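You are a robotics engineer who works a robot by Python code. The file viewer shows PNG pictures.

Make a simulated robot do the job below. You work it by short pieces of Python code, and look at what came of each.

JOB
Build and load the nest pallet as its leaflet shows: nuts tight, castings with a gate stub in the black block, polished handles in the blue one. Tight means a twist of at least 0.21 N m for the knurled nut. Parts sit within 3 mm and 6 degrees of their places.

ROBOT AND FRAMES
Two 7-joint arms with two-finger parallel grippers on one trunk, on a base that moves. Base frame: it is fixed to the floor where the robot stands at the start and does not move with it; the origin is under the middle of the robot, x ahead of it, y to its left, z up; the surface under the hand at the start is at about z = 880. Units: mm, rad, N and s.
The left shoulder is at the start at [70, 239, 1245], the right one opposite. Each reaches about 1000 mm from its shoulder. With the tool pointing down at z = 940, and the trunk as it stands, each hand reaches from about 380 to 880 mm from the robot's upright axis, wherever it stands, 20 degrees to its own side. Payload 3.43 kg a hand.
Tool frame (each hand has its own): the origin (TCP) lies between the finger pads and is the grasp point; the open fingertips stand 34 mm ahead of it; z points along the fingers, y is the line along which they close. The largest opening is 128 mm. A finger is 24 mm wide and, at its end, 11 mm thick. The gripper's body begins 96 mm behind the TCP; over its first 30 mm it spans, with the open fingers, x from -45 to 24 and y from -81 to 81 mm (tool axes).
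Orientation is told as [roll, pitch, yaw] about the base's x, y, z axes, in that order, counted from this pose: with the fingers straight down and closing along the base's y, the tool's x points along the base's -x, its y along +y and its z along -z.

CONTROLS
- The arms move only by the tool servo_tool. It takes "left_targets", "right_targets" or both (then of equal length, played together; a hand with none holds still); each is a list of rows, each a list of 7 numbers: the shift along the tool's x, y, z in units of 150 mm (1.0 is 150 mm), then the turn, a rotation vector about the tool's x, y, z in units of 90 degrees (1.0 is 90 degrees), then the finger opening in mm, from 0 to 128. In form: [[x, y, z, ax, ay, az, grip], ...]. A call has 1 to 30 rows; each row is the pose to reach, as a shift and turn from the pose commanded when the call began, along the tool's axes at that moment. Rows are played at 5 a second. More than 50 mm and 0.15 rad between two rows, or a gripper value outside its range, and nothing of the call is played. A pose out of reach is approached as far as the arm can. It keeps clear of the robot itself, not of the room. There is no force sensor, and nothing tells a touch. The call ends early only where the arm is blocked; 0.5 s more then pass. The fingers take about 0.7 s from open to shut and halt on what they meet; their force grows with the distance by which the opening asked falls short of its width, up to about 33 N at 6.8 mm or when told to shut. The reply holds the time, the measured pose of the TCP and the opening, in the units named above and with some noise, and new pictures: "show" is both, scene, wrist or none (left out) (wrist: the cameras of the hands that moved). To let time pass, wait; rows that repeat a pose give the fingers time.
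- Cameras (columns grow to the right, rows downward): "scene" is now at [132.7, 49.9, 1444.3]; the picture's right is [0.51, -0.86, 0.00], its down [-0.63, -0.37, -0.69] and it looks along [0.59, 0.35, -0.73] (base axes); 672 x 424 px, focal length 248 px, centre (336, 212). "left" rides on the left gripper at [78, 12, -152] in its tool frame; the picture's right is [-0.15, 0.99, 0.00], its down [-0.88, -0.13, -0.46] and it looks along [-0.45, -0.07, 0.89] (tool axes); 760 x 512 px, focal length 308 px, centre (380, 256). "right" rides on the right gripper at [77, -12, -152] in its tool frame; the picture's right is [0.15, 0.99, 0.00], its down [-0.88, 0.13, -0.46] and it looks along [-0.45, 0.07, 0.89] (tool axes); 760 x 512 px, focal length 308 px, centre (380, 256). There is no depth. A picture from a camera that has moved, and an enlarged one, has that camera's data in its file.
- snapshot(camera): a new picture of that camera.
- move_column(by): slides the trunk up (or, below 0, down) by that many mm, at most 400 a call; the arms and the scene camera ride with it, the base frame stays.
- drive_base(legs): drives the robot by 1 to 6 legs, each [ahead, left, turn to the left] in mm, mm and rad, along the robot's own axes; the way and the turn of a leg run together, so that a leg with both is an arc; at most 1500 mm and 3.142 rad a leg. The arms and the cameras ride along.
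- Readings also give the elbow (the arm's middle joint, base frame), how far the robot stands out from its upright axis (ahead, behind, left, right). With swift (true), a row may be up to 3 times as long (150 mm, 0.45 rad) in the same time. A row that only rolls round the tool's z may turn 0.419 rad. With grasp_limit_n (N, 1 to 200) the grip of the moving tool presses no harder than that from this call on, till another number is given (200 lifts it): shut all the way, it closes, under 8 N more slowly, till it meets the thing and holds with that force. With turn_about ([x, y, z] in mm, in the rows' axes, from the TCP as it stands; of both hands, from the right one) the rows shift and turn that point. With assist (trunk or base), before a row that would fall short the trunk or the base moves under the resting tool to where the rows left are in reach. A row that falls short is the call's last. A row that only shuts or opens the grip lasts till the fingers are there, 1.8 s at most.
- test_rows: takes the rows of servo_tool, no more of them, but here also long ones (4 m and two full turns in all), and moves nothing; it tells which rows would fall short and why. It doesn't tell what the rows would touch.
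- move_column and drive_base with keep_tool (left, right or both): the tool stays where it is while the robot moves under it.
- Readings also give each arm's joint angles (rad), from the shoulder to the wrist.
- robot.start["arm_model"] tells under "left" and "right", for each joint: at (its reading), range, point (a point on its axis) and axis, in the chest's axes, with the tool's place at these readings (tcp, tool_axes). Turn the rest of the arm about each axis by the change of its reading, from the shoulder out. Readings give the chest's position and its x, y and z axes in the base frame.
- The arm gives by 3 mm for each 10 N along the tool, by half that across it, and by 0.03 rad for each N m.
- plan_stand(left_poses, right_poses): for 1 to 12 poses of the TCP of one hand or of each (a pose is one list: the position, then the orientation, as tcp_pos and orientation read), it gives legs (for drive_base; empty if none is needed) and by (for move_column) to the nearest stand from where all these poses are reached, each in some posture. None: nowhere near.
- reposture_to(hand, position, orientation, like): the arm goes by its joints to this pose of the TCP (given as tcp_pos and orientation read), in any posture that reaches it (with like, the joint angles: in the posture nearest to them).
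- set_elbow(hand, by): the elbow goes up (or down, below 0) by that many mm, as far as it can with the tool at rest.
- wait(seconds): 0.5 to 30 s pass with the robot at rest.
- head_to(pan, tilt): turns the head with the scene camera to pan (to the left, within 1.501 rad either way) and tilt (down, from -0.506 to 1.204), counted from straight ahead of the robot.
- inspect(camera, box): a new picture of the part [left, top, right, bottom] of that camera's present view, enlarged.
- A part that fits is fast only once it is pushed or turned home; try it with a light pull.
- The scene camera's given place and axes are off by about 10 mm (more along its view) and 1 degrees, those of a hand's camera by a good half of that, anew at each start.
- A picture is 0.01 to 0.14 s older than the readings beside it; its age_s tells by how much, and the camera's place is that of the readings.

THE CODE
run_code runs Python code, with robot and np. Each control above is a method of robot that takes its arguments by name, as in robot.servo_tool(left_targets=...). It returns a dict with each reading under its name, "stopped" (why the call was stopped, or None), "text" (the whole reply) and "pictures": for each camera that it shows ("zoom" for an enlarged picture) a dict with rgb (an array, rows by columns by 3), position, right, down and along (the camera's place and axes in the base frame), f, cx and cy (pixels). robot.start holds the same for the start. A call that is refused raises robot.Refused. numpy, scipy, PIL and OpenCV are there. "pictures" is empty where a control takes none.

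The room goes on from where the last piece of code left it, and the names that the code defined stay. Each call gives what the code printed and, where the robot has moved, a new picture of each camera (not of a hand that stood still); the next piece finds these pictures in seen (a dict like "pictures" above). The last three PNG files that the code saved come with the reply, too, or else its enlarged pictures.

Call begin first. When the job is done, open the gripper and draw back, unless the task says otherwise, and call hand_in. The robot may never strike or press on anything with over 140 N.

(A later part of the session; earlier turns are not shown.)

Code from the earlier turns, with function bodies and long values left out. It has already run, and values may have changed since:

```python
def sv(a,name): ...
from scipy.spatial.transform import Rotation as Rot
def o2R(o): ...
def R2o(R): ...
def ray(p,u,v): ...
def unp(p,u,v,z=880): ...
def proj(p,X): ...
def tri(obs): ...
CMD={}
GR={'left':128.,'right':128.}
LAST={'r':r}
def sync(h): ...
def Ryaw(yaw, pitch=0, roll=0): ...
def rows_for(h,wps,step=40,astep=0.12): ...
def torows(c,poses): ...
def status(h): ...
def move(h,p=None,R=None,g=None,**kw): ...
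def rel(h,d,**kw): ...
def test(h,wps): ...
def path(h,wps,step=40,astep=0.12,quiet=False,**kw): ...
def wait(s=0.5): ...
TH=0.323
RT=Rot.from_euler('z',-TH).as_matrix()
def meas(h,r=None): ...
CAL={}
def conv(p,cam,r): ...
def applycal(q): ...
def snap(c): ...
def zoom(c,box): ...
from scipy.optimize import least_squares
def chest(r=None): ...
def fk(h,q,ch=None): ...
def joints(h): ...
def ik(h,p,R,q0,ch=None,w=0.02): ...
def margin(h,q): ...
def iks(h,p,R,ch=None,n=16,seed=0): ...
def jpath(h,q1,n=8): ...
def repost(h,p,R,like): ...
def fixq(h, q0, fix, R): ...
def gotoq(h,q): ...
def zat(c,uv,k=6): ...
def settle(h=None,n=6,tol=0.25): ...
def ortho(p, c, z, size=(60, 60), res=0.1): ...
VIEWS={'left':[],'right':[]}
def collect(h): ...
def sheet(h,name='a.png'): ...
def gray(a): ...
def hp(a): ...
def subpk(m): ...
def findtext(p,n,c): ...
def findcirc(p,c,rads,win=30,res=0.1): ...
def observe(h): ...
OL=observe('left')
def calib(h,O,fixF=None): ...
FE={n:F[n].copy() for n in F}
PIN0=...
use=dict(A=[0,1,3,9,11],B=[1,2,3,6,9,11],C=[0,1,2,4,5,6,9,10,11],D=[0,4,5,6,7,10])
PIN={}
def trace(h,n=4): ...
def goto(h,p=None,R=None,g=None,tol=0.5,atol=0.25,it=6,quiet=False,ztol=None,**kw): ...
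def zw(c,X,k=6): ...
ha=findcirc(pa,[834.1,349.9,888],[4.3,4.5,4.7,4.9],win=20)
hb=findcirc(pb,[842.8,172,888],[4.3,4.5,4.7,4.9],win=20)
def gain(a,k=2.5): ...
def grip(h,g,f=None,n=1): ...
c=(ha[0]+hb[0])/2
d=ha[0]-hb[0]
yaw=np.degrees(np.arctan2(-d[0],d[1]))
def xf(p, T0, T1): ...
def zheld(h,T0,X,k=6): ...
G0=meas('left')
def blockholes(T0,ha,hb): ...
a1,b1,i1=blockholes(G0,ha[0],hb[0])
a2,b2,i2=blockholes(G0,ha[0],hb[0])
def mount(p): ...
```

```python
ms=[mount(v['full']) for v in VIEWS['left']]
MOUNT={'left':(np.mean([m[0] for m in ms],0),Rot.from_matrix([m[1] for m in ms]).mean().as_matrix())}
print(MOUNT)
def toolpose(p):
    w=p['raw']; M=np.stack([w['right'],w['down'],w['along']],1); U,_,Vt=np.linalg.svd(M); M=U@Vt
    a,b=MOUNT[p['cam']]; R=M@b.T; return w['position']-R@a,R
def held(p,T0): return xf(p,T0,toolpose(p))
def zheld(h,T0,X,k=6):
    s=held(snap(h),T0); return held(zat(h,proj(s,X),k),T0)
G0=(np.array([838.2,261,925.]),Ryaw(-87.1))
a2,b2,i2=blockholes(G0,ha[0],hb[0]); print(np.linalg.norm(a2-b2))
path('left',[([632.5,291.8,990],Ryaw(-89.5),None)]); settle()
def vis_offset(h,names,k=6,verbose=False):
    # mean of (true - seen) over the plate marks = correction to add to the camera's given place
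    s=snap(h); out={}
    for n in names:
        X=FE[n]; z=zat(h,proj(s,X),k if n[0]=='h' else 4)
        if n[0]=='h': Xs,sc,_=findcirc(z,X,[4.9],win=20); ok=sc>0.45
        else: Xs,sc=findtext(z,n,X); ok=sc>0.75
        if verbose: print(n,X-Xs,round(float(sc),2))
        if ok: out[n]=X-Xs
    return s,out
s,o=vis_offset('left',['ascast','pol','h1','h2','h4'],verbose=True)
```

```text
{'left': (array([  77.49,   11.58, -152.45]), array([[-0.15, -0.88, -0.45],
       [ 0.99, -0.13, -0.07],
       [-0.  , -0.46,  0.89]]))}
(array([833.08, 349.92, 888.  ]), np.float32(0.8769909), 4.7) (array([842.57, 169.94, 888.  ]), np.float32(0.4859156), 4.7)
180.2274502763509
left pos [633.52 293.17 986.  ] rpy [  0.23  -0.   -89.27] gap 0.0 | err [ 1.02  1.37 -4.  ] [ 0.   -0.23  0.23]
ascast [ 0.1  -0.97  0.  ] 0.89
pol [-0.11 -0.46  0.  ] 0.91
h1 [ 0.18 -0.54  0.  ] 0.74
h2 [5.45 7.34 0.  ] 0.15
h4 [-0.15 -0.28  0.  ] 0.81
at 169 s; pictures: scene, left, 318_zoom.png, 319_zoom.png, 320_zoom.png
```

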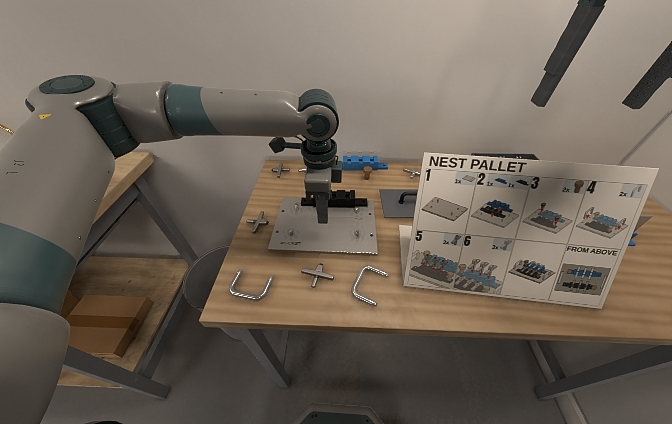

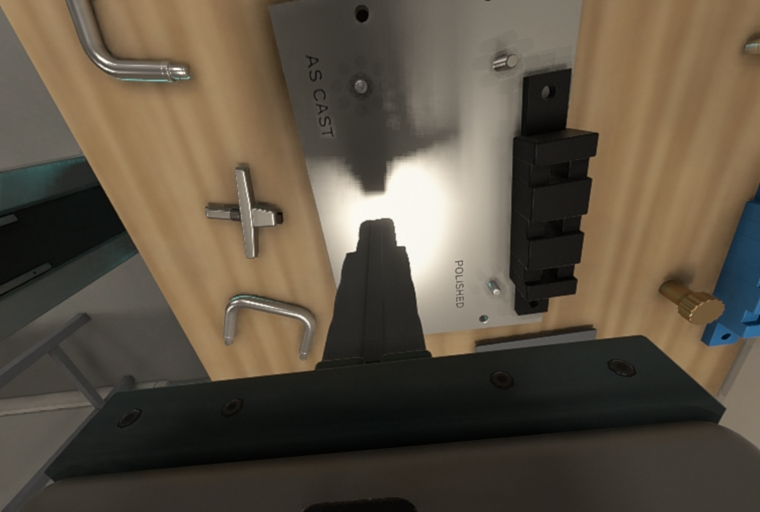

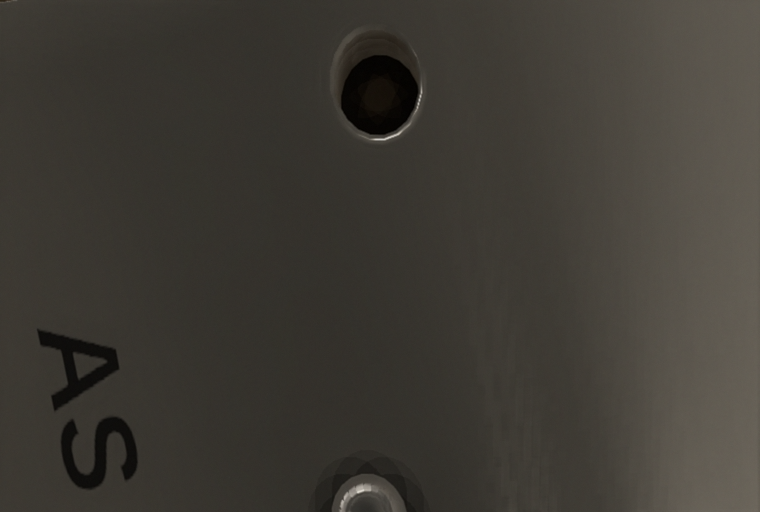

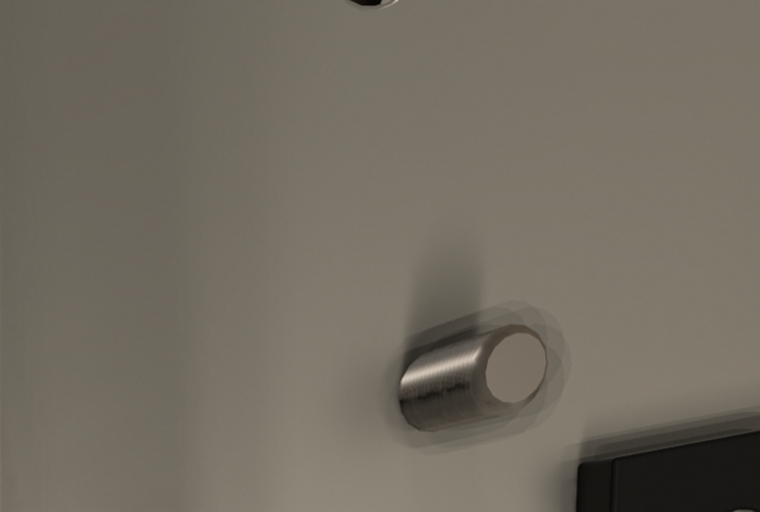

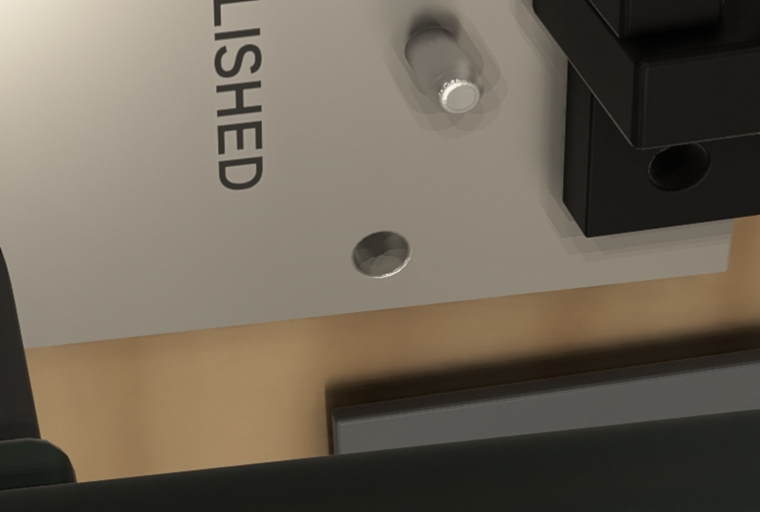

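```python
print(LAST['r']['text'])
s=snap('left'); A=unp(s,548,92,901); B=unp(s,533,303,901); print(A,B,np.linalg.norm(A-B))
c=(A+B)/2
move('left',[c[0],c[1],1000],Ryaw(-89.5),64,step=25); settle()
pa=zw('left',A); pb=zw('left',B)
for z in (899,901,903):
    ha=findcirc(pa,[A[0],A[1],z],[4.5,4.7,4.9],win=20); hb=findcirc(pb,[B[0],B[1],z],[4.7,4.9],win=20); print(ha,hb,np.linalg.norm(ha[0]-hb[0]))
sv(gain(np.hstack([ortho(pa,ha[0],903,(40,40),0.1),ortho(pb,hb[0],903,(40,40),0.1)])),'a.png')
```

```text
time_s: 169.1
left_tcp_pos: [507.6, 479.0, 986.2]
left_orientation: [0.002, 0.0, -1.235]
left_finger_gap: 0.0
left_joint angles: [1.684, 0.436, -1.667, 1.869, 1.649, -1.492, -0.131]
left_elbow: [321.5, 764.7, 1250.3]
right_tcp_pos: [628.9, 78.2, 1290.4]
right_orientation: [0.004, 0.0, 0.324]
right_finger_gap: 127.9
right_joint angles: [2.311, 0.885, -1.782, 1.618, 2.059, -1.908, 0.77]
right_elbow: [450.5, -186.2, 1400.5]
trunk travel left (down, up): [-682.0, 258.0]
robot x, y, heading: [0.6, 242.1, 0.323]
stands out: [621.0, 299.0, 456.0, 632.0]
chest position: [5.0, 243.8, 1205.9]
chest axes: [[0.9483, 0.3173, -0.0041], [-0.3173, 0.9483, 0.001], [0.0042, 0.0004, 1.0]]
head pan, tilt: [0.051, 0.798]
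[758.13 362.18 901.  ] [765.43 183.05 901.  ] 179.27267764917605
left pos [761.31 270.75 998.3 ] rpy [ -0.17   0.11 -89.32] gap 63.9 | err [-0.47 -1.86 -1.7 ] [0.11 0.17 0.18]
(array([756.81, 361.23, 899.  ]), np.float32(0.8624707), 4.7) (array([764.24, 179.81, 899.  ]), np.float32(0.7159505), 4.9) 181.57906186205153
(array([756.92, 361.16, 901.  ]), np.float32(0.84912497), 4.7) (array([764.05, 181.21, 901.  ]), np.float32(0.72326237), 4.9) 180.09238326481633
(array([757.04, 361.09, 903.  ]), np.float32(0.8271947), 4.7) (array([764.12, 182.58, 903.  ]), np.float32(0.73092663), 4.9) 178.657068896727
at 172 s; pictures: scene, left, a.png
```

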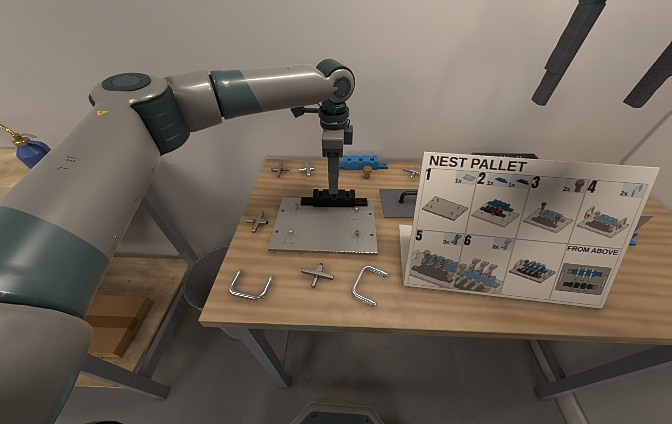

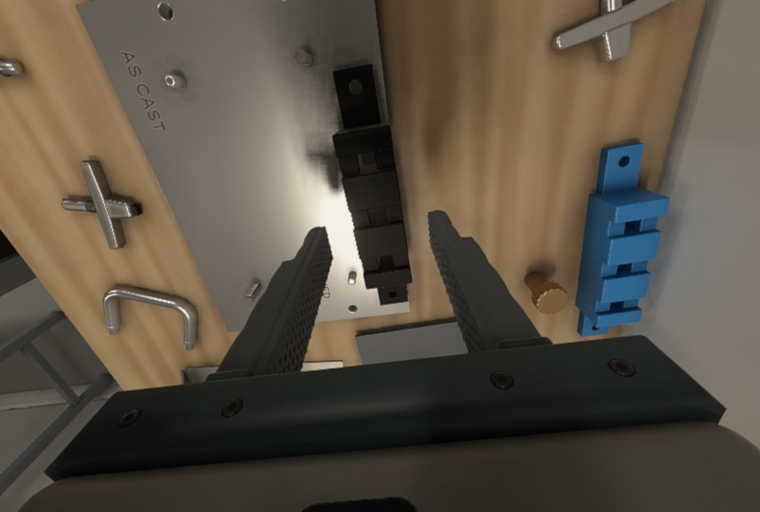

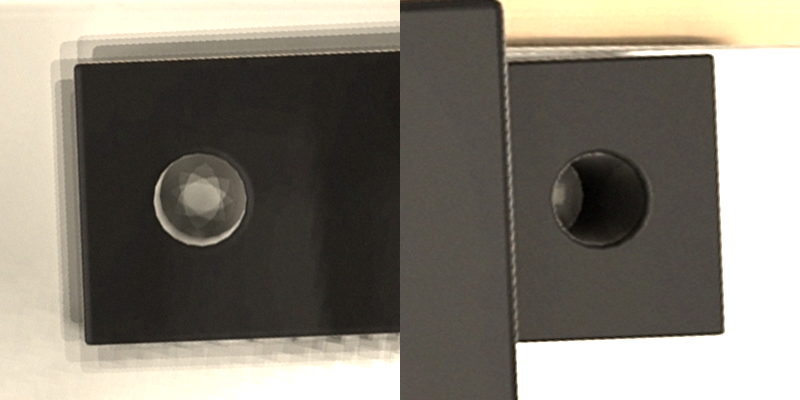

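```python
def tp(h):  # tool pose from the hand camera's place
    return toolpose(snap(h))
def goto(h,p=None,R=None,g=None,tol=0.8,atol=0.3,it=3,quiet=False,ztol=None,**kw):
    p=CMD[h][0].copy() if p is None else np.array(p,float); R=CMD[h][1] if R is None else R
    if not move(h,p,R,g,quiet=True,**kw): return False
    settle()
    for i in range(it+1):
        m,Rm=tp(h) if h in MOUNT else meas(h)
        e=m-p; er=Rot.from_matrix(Rm@R.T).as_rotvec()
        if i==it or (np.linalg.norm(e[:2])<tol and abs(e[2])<(ztol or tol*1.2) and np.degrees(np.linalg.norm(er))<atol): break
        k=0.9 if np.linalg.norm(e)>2 else 0.7
        CMD[h]=(p+k*e,Rot.from_rotvec(k*er).as_matrix()@R)
        if not move(h,p,R,quiet=True): return False
        wait(0.5)
    if not quiet: print(h,'at',m,'camerr',e,np.degrees(er),'readerr',meas(h)[0]-p,'gap',LAST['r'][h+'_finger_gap'],'it',i)
    return True
ha=np.array([757.05,361.0,903.5]); hb=np.array([764.1,182.9,903.5])
c=(ha+hb)/2; d=ha-hb; yaw=np.degrees(np.arctan2(-d[0],d[1])); print(c,yaw)
goto('left',[c[0],c[1],965],Ryaw(-90+yaw),58)
goto('left',[c[0],c[1],932],step=15)
grip('left',0,200,n=3)
G0=(np.array([c[0],c[1],932.]),Ryaw(-90+yaw))
a1,b1,i1=blockholes(G0,ha,hb)
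rel('left',[0,0,6],step=5); wait(2)
a2,b2,i2=blockholes(G0,ha,hb); wait(3); status('left')
a2,b2,i3=blockholes(G0,ha,hb)
sv(np.vstack([i1,i3]),'a.png')
```

```text
[760.58 271.95 903.5 ] 2.2668414592570962
left at [760.06 272.18 965.68] camerr [-0.52  0.23  0.68] [ 0.15  0.18 -0.02] readerr [-1.07  0.35  0.  ] gap 58.1 it 1
left at [760.48 271.96 930.84] camerr [-0.09  0.01 -1.16] [ 0.29 -0.16 -0.07] readerr [-0.56 -0.34 -1.2 ] gap 58.1 it 3
left pos [760.24 271.64 930.8 ] rpy [  0.     0.34 -87.78] gap 39.9 | err [-0.34 -0.31 -1.2 ] [ 0.34  0.01 -0.04]
(array([756.77, 360.69, 903.5 ]), np.float32(0.8174847), 4.5) (array([764.  , 180.35, 903.5 ]), np.float32(0.41001377), 4.7)
left pos [760.74 271.89 938.  ] rpy [  0.11   0.34 -87.89] gap 39.9 | err [ 0.17 -0.06  0.  ] [ 0.35 -0.1  -0.16]
(array([756.76, 360.69, 903.5 ]), np.float32(0.8293407), 4.5) (array([764.02, 180.34, 903.5 ]), np.float32(0.4132806), 4.7)
left pos [760.65 271.92 938.1 ] rpy [  0.11   0.34 -87.89] gap 39.9 | err [ 0.07 -0.03  0.1 ] [ 0.35 -0.1  -0.16]
(array([756.76, 360.69, 903.5 ]), np.float32(0.8316224), 4.5) (array([764.  , 180.39, 903.5 ]), np.float32(0.4204535), 4.7)
at 187 s; pictures: scene, left, a.png
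```

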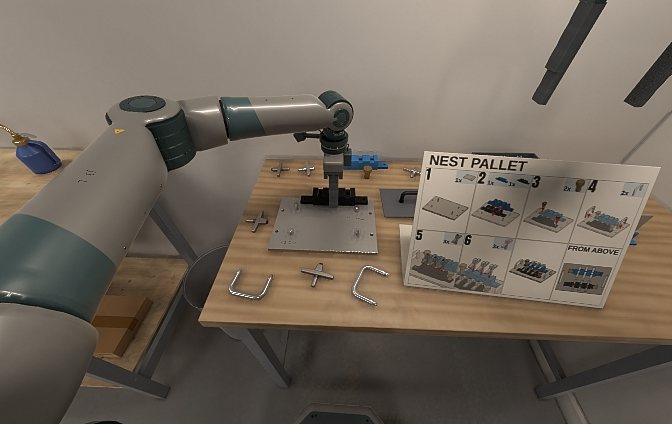

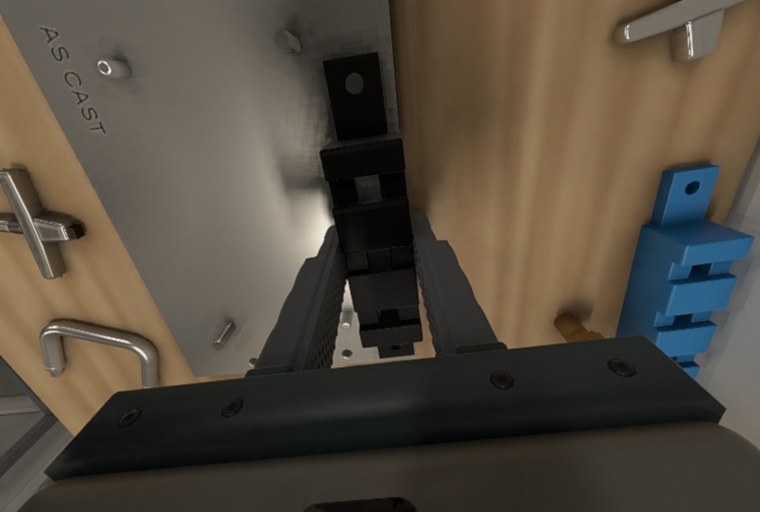

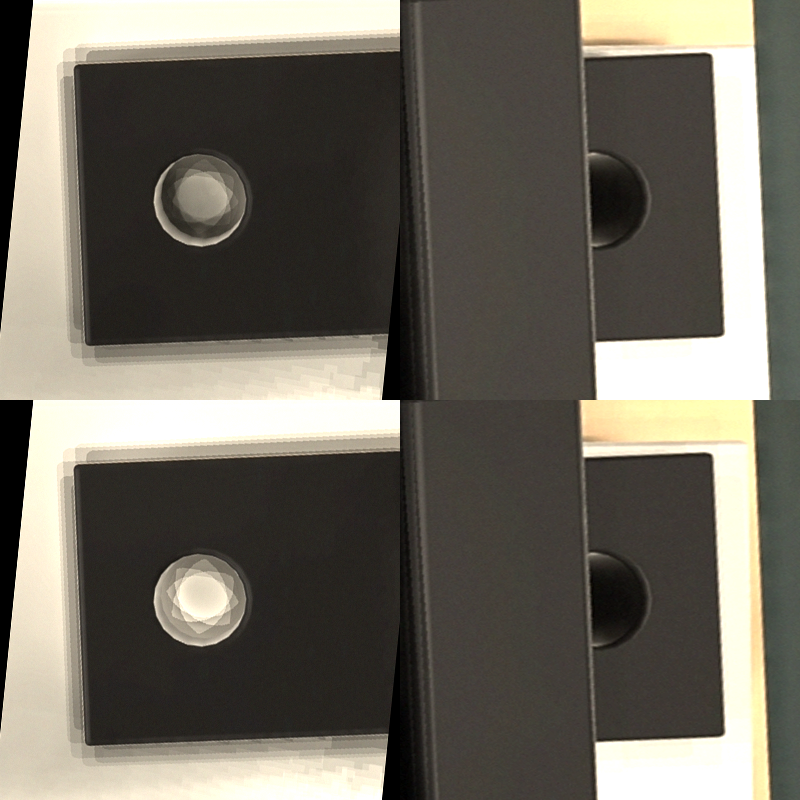

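```python
rel('left',[0,0,30],step=8)
HA=np.array([756.8,360.6,905.5]); HB=np.array([763.95,182.4,905.5])
def place_pose(G0,HA,HB,PA,PB,dz):
    ya=np.arctan2(*(HA-HB)[[1,0]]); yb=np.arctan2(*(PA-PB)[[1,0]]); M=Rot.from_euler('z',yb-ya).as_matrix()
    cm=(HA+HB)/2; cp=(PA+PB)/2; p=M@(G0[0]-cm)+np.array([cp[0],cp[1],cm[2]+dz]); return p,M@G0[1]
PA=np.array([631.7,380.95,907]); PB=np.array([633.25,202.8,917.5])
p,R=place_pose(G0,HA,HB,PA,PB,33); print(p,np.degrees(R2o(R)))
move('left',[700,285,968],R,step=10)
move('left',p,R,step=10); settle()
s,o=vis_offset('left',['ascast','pol','h1','h2','h4'],verbose=True); print(toolpose(s)[0]-p)
a2,b2,i2=blockholes(G0,HA,HB)
sv(zat('left',(355,84),5)['rgb'],'a.png')
```

```text
left pos [759.51 271.99 968.2 ] rpy [  0.11   0.34 -87.89] gap 39.9 | err [-1.07  0.04  0.2 ] [ 0.35 -0.1  -0.16]
[632.69 292.32 965.  ] [  0.     0.   -89.53]
left pos [699.69 283.57 968.1 ] rpy [ -0.11  -0.11 -89.67] gap 39.9 | err [-0.31 -1.43  0.1 ] [-0.12  0.11 -0.14]
left pos [633.77 294.25 964.2 ] rpy [ -0.11  -0.11 -89.67] gap 39.9 | err [ 1.08  1.93 -0.8 ] [-0.12  0.11 -0.14]
ascast [ 0.77 -1.29  0.  ] 0.94
pol [0.22 0.08 0.  ] 0.16
h1 [ 0.83 -1.25  0.  ] 0.58
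h2 [-9.7   3.81  0.  ] 0.13
h4 [-0.05  0.61  0.  ] 0.19
[0.25 1.59 0.59]
(array([756.84, 360.61, 905.5 ]), np.float32(0.9058326), 4.5) (array([764.03, 182.31, 905.5 ]), np.float32(0.41408592), 4.7)
at 193 s; pictures: scene, left, a.png
```

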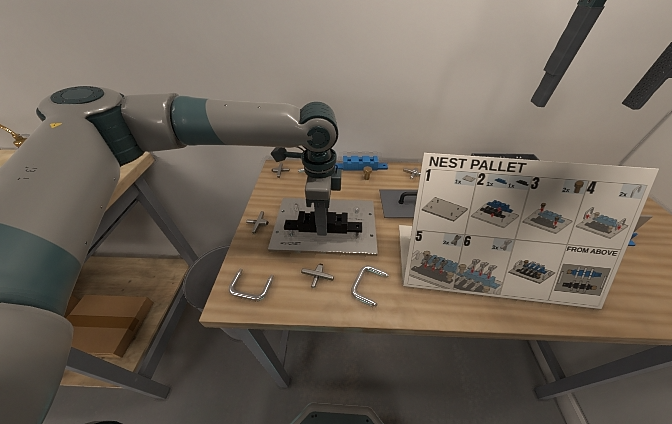

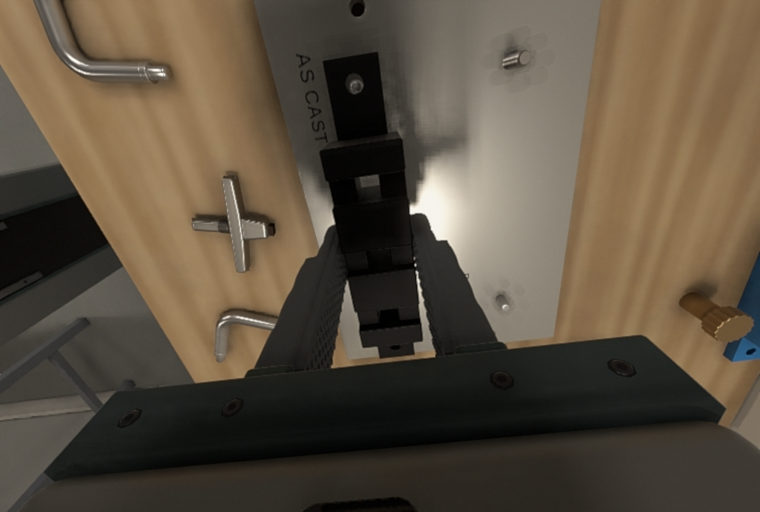

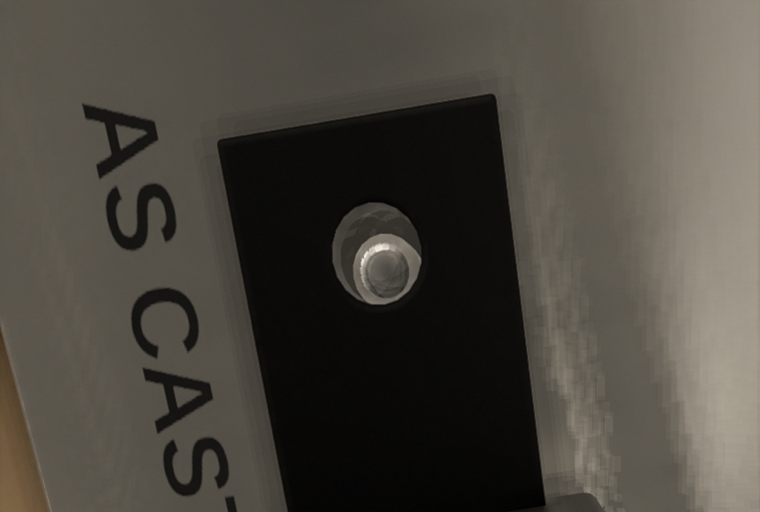

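```python
OB=[(k,n,p,uv) for k,n,p,uv in OL]
for n,(X,hn,z) in PIN0.items():
    for k in use[n]:
        p=VIEWS['left'][k][hn]; Xc,sc,rad=findcirc(p,PIN[n],[2.2,2.4] if n in 'AD' else [2.9,3.1],win=10)
        if sc>0.5: OB.append((k,n,p,proj(p,Xc)))
def pert(p,d,c=None):
    # small pose correction d=(shift, rotvec) in table frame about the point c
    q=dict(p); M=Rot.from_rotvec(d[3:6]).as_matrix(); c=p['position'] if c is None else c
    q['position']=c+M@(p['position']-c)+d[:3]
    for k in ('right','down','along'): q[k]=M@p[k]
    return q
def bundle(h,OB):
    names=list(FE); names=[n for n in names if n not in 'ABCD']; ks=sorted(set(o[0] for o in OB))
    def unpack(x):
        F={n:np.r_[x[7+2*i:9+2*i],x[6]] for i,n in enumerate(names)}; o=7+2*len(names)
        for i,n in enumerate('ABCD'): F[n]=x[o+3*i:o+3*i+3]
        D=x[o+12:].reshape(-1,6); return x[:6],F,D
    def f(x):
        c,F,D=unpack(x); CAL[h]=c; res=[]
        for k,n,p,uv in OB:
            q=pert(applycal(p),D[ks.index(k)]); d=np.linalg.norm(F[n]-q['position'])
            res+=list((proj(q,F[n])-uv)*d/q['f']/0.12)
        return np.r_[res,(D/np.array([.6,.6,.6,.001,.001,.001])).ravel(),c[:3]/4,c[3:]/0.01]
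    x0=np.r_[CAL[h],893.4,np.concatenate([FE[n][:2] for n in names]),np.concatenate([PIN[n] for n in 'ABCD']),np.zeros(6*len(ks))]
    s=least_squares(f,x0,x_scale='jac',loss='soft_l1',f_scale=2,max_nfev=15)
    r=f(s.x); c,F,D=unpack(s.x)
    print('cal',c[:3],np.degrees(c[3:]),'rms mm',np.sqrt(np.mean(r[:2*len(OB)]**2))*0.12); print(D.std(0)*[1,1,1,57.3,57.3,57.3])
    for n in F: print(n,F[n])
    return F
F=bundle('left',OB)
print(np.linalg.norm((F['A']-F['C'])[:2]),np.linalg.norm((F['B']-F['D'])[:2]),np.linalg.norm(F['h1']-F['h2']),np.linalg.norm(F['h3']-F['h4']),np.linalg.norm(F['h1']-F['h3']))
```

```text
cal [ 0.   -1.72 -0.6 ] [ 0.04  0.2  -0.09] rms mm 0.097922582256436
[0.3  0.32 0.68 0.01 0.02 0.05]
ascast [603.27 376.66 894.33]
pol [698.21 205.67 894.33]
h1 [638.92 420.47 894.33]
h2 [719.29 421.06 894.33]
h3 [640.64 163.53 894.33]
h4 [720.93 164.05 894.33]
A [632.17 380.58 908.16]
B [726.69 381.03 918.1 ]
C [633.34 203.57 918.31]
D [727.81 204.28 908.65]
177.00504859013614 176.75101107263544 80.36882803401309 80.29193066734626 256.9539458753228
at 193 s; pictures: none, as the robot has not moved
```

```python
FE={n:F[n].copy() for n in F}; ZP=FE['h1'][2]
RAD=dict(A=[2.2,2.4],D=[2.2,2.4],B=[2.9,3.1],C=[2.9,3.1],h1=[4.9],h2=[4.9],h3=[4.9],h4=[4.9])
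def locate(h,names=None,verbose=True):
    s=snap(h); O=[]; txt=''
    for n in (names or FE):
        X=FE[n]; uv=proj(s,X)
        if (X-s['position'])@s['along']<0 or not(5<uv[0]<755 and 5<uv[1]<400): continue
        z=zat(h,uv,6 if n in RAD else 4)
        if n in RAD: Xs,sc,_=findcirc(z,X,RAD[n],win=2*RAD[n][-1]+7); ok=sc>0.5
        else: Xs,sc=findtext(z,n,X); ok=sc>0.75
        ok=ok and np.linalg.norm(X-Xs)<4
        txt+=f' {n}{(X-Xs)[:2].round(1)}{sc:.2f}{"" if ok else "X"}'
        if ok: O.append((n,z,proj(z,Xs)))
    def f(d):
        res=[]
        for n,z,uv in O:
            q=pert(z,d); res+=list((proj(q,FE[n])-uv)*np.linalg.norm(FE[n]-q['position'])/q['f']/0.15)
        return np.r_[res,d/np.array([.7,.7,.8,.001,.001,.0012])]
    r=least_squares(f,np.zeros(6),x_scale=[1,1,1,.001,.001,.001],loss='soft_l1',f_scale=1.5); d=r.x
    t,R=toolpose(s); M=Rot.from_rotvec(d[3:]).as_matrix(); c=s['position']
    if verbose: print(txt,'\n  corr',d[:3],np.degrees(d[3:]),'res',(r.fun[:-6]*0.15).round(1))
    LAST['corr']=d
    return (c+M@(t-c)+d[:3],M@R)
def tw(T1,T0,X): return T1[0]+T1[1]@T0[1].T@(np.asarray(X)-T0[0])
# held holes, at the depth where their spacing equals that of the pins
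pa=zheld('left',G0,HA); pb=zheld('left',G0,HB)
a=findcirc(pa,HA,[4.5,4.7],win=16)[0]; b=findcirc(pb,HB,[4.7,4.9],win=14)[0]; ua,ub=proj(pa,a),proj(pb,b)
for z in (905,906,907,908): print(z,np.linalg.norm(unp(pa,*ua,z)-unp(pb,*ub,z)))
T=locate('left')
for z in (906,907):
    print(tw(T,G0,unp(pa,*ua,z))-FE['A'],tw(T,G0,unp(pb,*ub,z))-FE['C'])
```

```text
905 177.58996653831832
906 176.5989528362184
907 175.60793913411845
908 174.61692543201852
 ascast[ 1.  -0.8]0.91 pol[0.6 0.2]0.17X h1[ 0.9 -0.7]0.57 h3[-2.2  4.7]0.26X h4[-7.9 -0.3]0.19X A[ 0.9 -0.1]0.62 B[ 0.4 -0.7]0.77 C[-1.4 -5.5]0.20X D[ 0.3 -0. ]0.65 
  corr [ 0.75 -0.52 -0.83] [-0.01 -0.01 -0.06] res [ 0.1  0.3  0.1 -0.1 -0.  -0.6 -0.1  0.1 -0.   0. ]
[ 1.47  0.52 30.6 ] [ 0.36  0.92 20.47]
[ 1.53  0.47 31.6 ] [ 0.43  1.87 21.47]
at 193 s; pictures: 395_zoom.png, 396_zoom.png, 397_zoom.png
```

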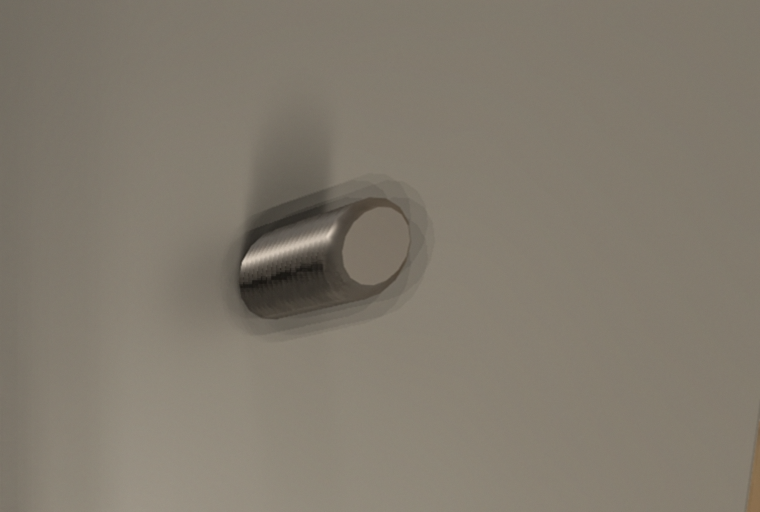

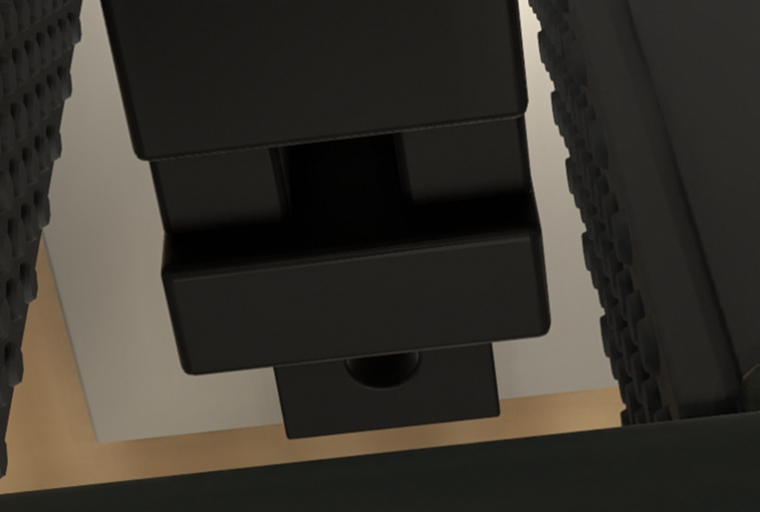

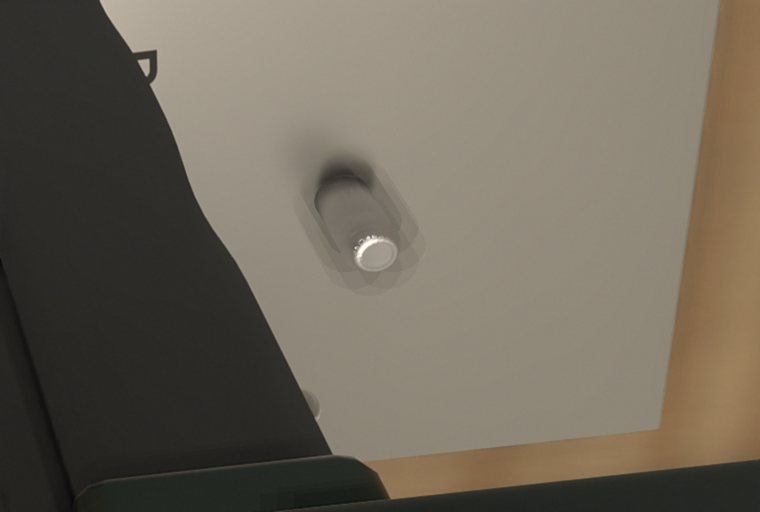

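```python
HA=unp(pa,*ua,905.6); HB=unp(pb,*ub,905.6)
def nudge(h,d,dyaw=0,**kw):
    return move(h,CMD[h][0]+np.array(d,float),Rot.from_euler('z',np.radians(dyaw)).as_matrix()@CMD[h][1],quiet=True,**kw)
def align_block(n1,n2,names,ztop,it=4,tol=0.35):
    for i in range(it):
        settle(); T=locate('left',names,verbose=False); a=tw(T,G0,HA); b=tw(T,G0,HB)
        ea=a-FE[n1]; eb=b-FE[n2]; print('err',ea[:2],eb[:2],'z',a[2].round(1),b[2].round(1),'gap',LAST['r']['left_finger_gap'])
        if max(np.linalg.norm(ea[:2]),np.linalg.norm(eb[:2]))<tol and abs((a[2]+b[2])/2-ztop)<1.0: return True
        if i<it-1: nudge('left',np.r_[-(ea+eb)[:2]/2*0.9,ztop-(a[2]+b[2])/2],np.degrees((ea[0]-eb[0])/177)*0.9,step=5)
align_block('A','C',['ascast','h1','A','B','D'],931.5,it=6)
```

```text
err [1.45 0.52] [0.33 0.53] z 938.3 938.3 gap 39.9
err [-0.65 -0.43] [-0.13 -0.41] z 930.8 930.3 gap 39.9
err [-0.54 -0.27] [-0.03 -0.26] z 932.0 931.7 gap 39.9
err [ 0.16 -0.32] [-0.69 -0.32] z 931.7 931.1 gap 39.9
err [ 0.12 -0.28] [-0.76 -0.28] z 931.6 931.1 gap 39.9
err [-0.6   0.83] [0.15 0.85] z 931.7 930.7 gap 39.9
at 200 s; pictures: scene, left, 443_zoom.png, 444_zoom.png, 445_zoom.png
```

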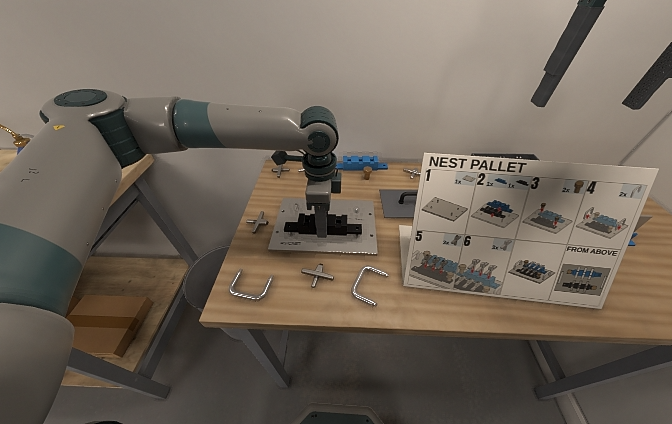

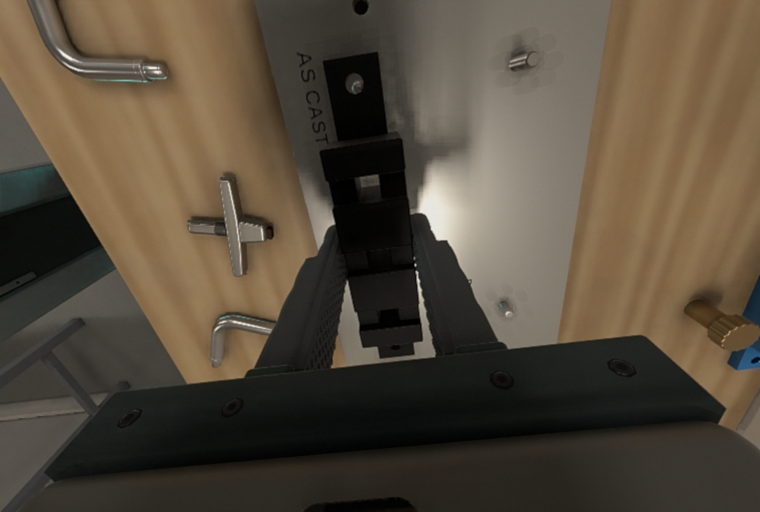

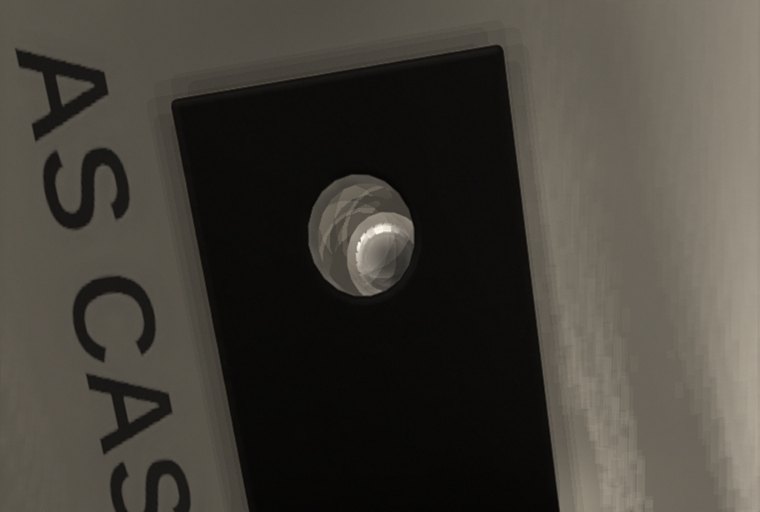

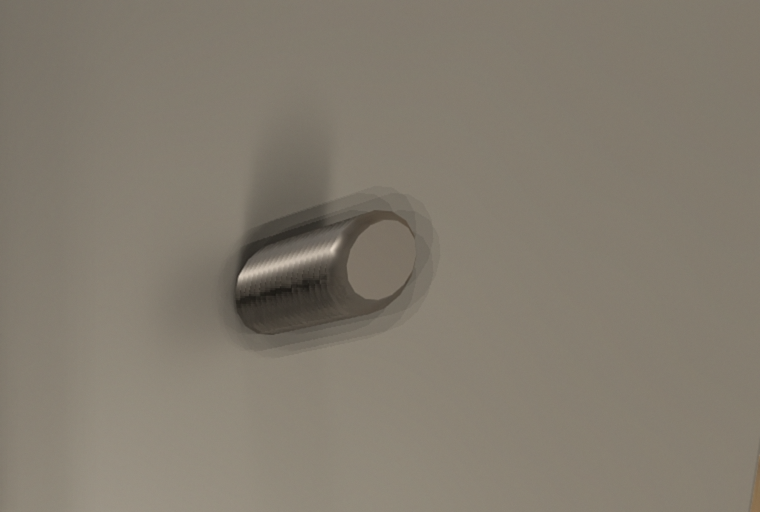

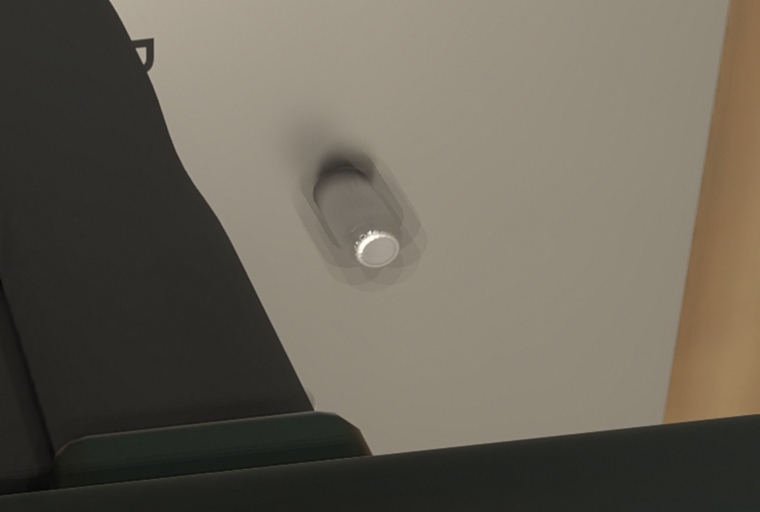

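```python
def chk(names=['ascast','h1','A','B','D'],n1='A',n2='C'):
    settle(); T=locate('left',names,verbose=False); a=tw(T,G0,HA); b=tw(T,G0,HB)
    pa=zheld('left',G0,HA); pb=zheld('left',G0,HB)
    da=findcirc(pa,HA,[4.5,4.7],win=16)[0]-HA; db=findcirc(pb,HB,[4.7,4.9],win=14)[0]-HB
    print('err',(a-FE[n1])[:2],(b-FE[n2])[:2],'z',a[2].round(1),b[2].round(1),'cmdz',CMD['left'][0][2].round(1),'tz',T[0][2].round(1),'in hand',da[:2],db[:2])
    return (a[2]+b[2])/2,np.linalg.norm(db)
nudge('left',[0.2,-0.6,-7],step=3); z,sh=chk()
for dz in (7,6,5):
    if sh>1.5: break
    nudge('left',[0,0,-dz],step=3); z,sh=chk()
sv(gain(np.hstack([zheld('left',G0,HA)['rgb'],zheld('left',G0,HB)['rgb']]),1.6),'a.png')
```

```text
err [-0.52 -0.48] [ 0.24 -0.46] z 925.5 924.5 cmdz 952.0 tz 951.4 in hand [-0.04  0.01] [ 0.02 -0.22]
err [-0.07  0.14] [0.75 0.16] z 917.8 916.8 cmdz 945.0 tz 943.7 in hand [-0.05  0.02] [-0.12 -0.41]
err [ 0.05 -0.71] [ 0.73 -0.69] z 911.5 910.4 cmdz 939.0 tz 937.3 in hand [-0.04  0.02] [-0.87 -5.54]
at 205 s; pictures: scene, left, a.png
```

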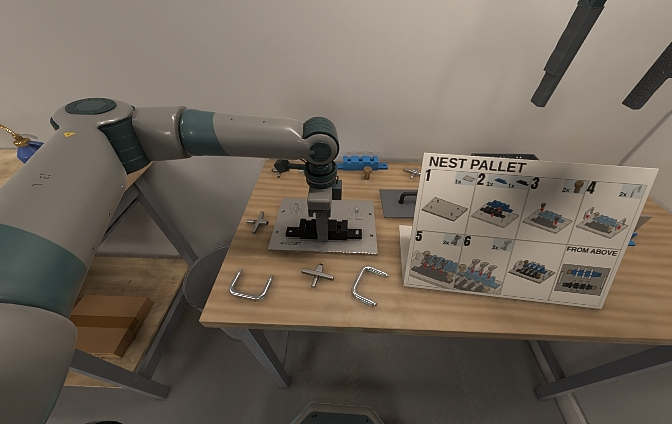

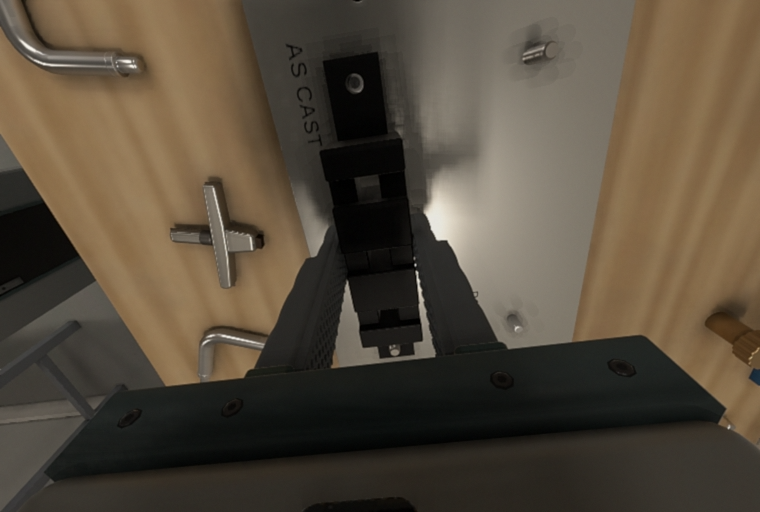

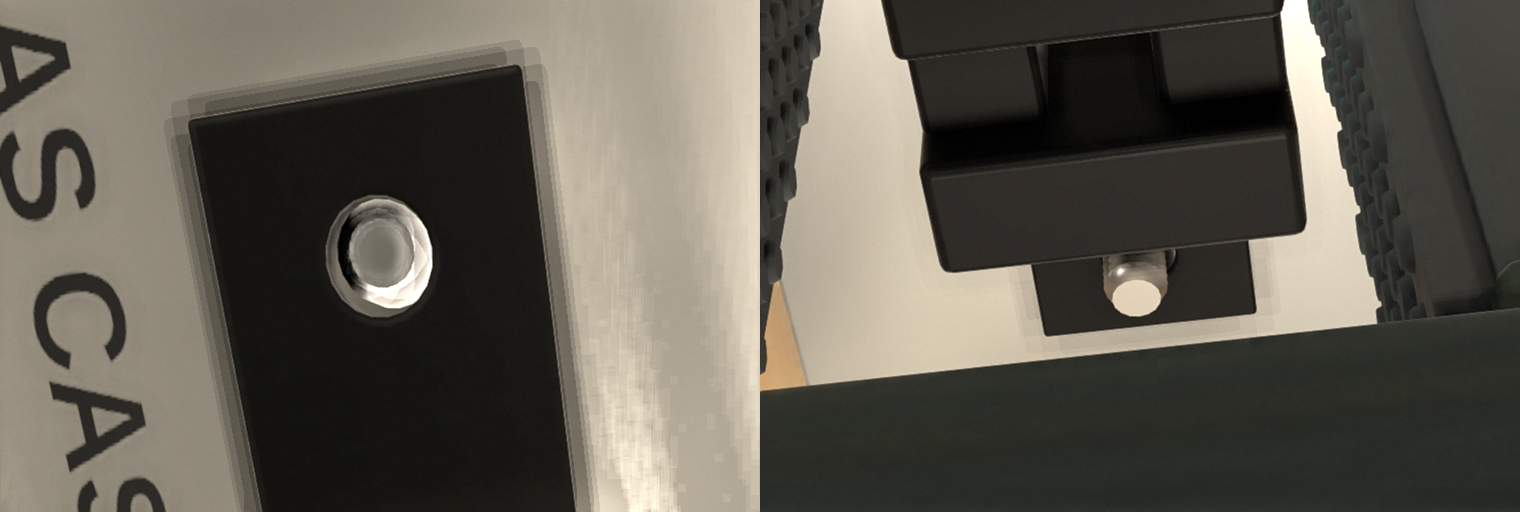

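```python
nudge('left',[0,0,-7],step=3); z,sh=chk()
grip('left',60)
rel('left',[0,0,80],step=20); settle()
sv(gain(zat('left',(380,200),2.2)['rgb'],1.5),'a.png')
print(joints('left'))
```

```text
err [-0.01  0.27] [0.37 0.29] z 905.7 904.6 cmdz 932.0 tz 931.5 in hand [ 0.06 -0.01] [-6.59 -3.36]
left pos [633.01 293.55 932.  ] rpy [ -0.06   0.34 -89.27] gap 59.9 | err [-0.21  1.15  0.04] [ 0.34  0.06 -0.26]
left pos [ 631.68  293.37 1012.2 ] rpy [ -0.06   0.34 -89.27] gap 59.9 | err [-1.53  0.96  0.24] [ 0.34  0.06 -0.26]
[ 1.71  0.44 -1.63  1.87  1.68 -1.54 -0.13]
at 209 s; pictures: scene, left, a.png
```

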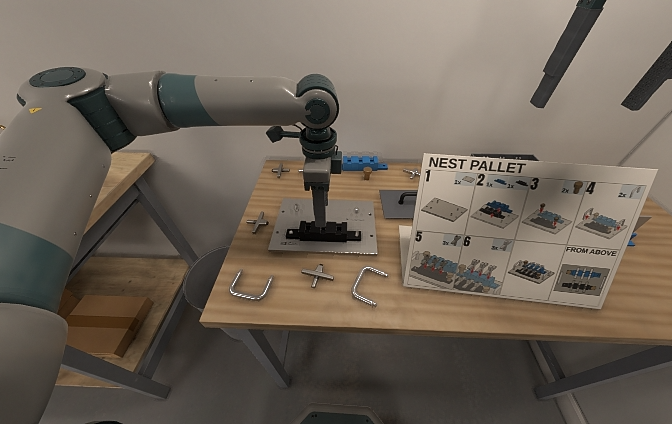

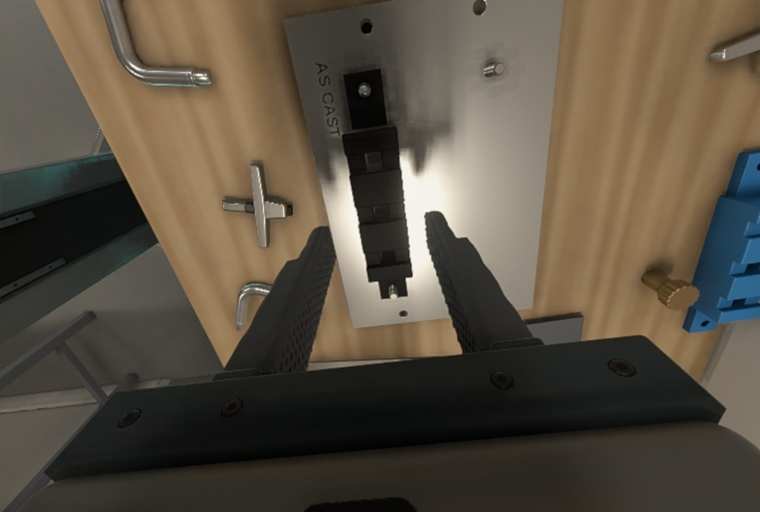

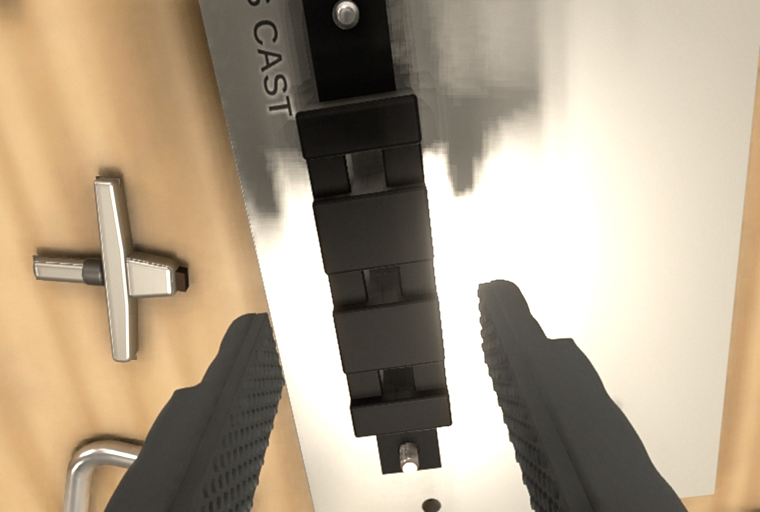

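```python
def basepose():
    x,y,th=LAST['r']['robot x, y, heading']; return (RT@np.array([x,y,0]))[:2],np.degrees(th-TH)
def drive(dx,dy,turn=0.,**kw):
    r=robot.drive_base(legs=[[float(dx),float(dy),float(turn)]],**kw); LAST['r']=r
    if r['stopped']: print('DRIVE',r['stopped'])
    settle()
    for h in ('left','right'):
        CMD[h]=tp(h) if h in MOUNT else meas(h)
    print('base',basepose(),'L',CMD['left'][0],'R',CMD['right'][0],'out',r['stands out'])
move('left',[640,330,1060],Ryaw(0),100)
drive(90,-40)
goto('left',[730,300,1050],Ryaw(0))
T=locate('left',['ascast','pol','h1','h2','h3','h4','B','D'])
```

```text
left pos [ 640.65  330.86 1058.6 ] rpy [ 0.29  0.17 -0.06] gap 99.9 | err [ 0.65  0.86 -1.4 ] [ 0.29  0.17 -0.06]
base (array([170.74, 184.97]), np.float64(-0.11459155902616475)) L [ 728.95  290.96 1057.95] R [ 710.04 -163.74 1288.2 ] out [608.0, 299.0, 488.0, 632.0]
left at [ 729.48  300.25 1049.19] camerr [-0.52  0.25 -0.81] [-0.24  0.01 -0.09] readerr [-0.91 -0.11 -0.8 ] gap 99.9 it 2
 ascast[-0.1 -0.2]0.73X pol[ 0.2 -0.2]0.83 h1[-0.1 -0.3]0.75 h2[-0.3  0.1]0.65 h3[ 0.2 -0.3]0.92 h4[ 0.3 -0.2]0.87 B[ 0.1 -0.1]0.36X D[ 0.7 -0.5]0.69 
  corr [-0.06 -0.11  0.21] [-0.02 -0.01  0.1 ] res [ 0.1  0.  -0.1  0.1  0.1 -0.2  0.  -0.1  0.1  0.  -0.2  0.5]
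at 219 s; pictures: scene, right, left, 523_zoom.png, 524_zoom.png, 525_zoom.png
```

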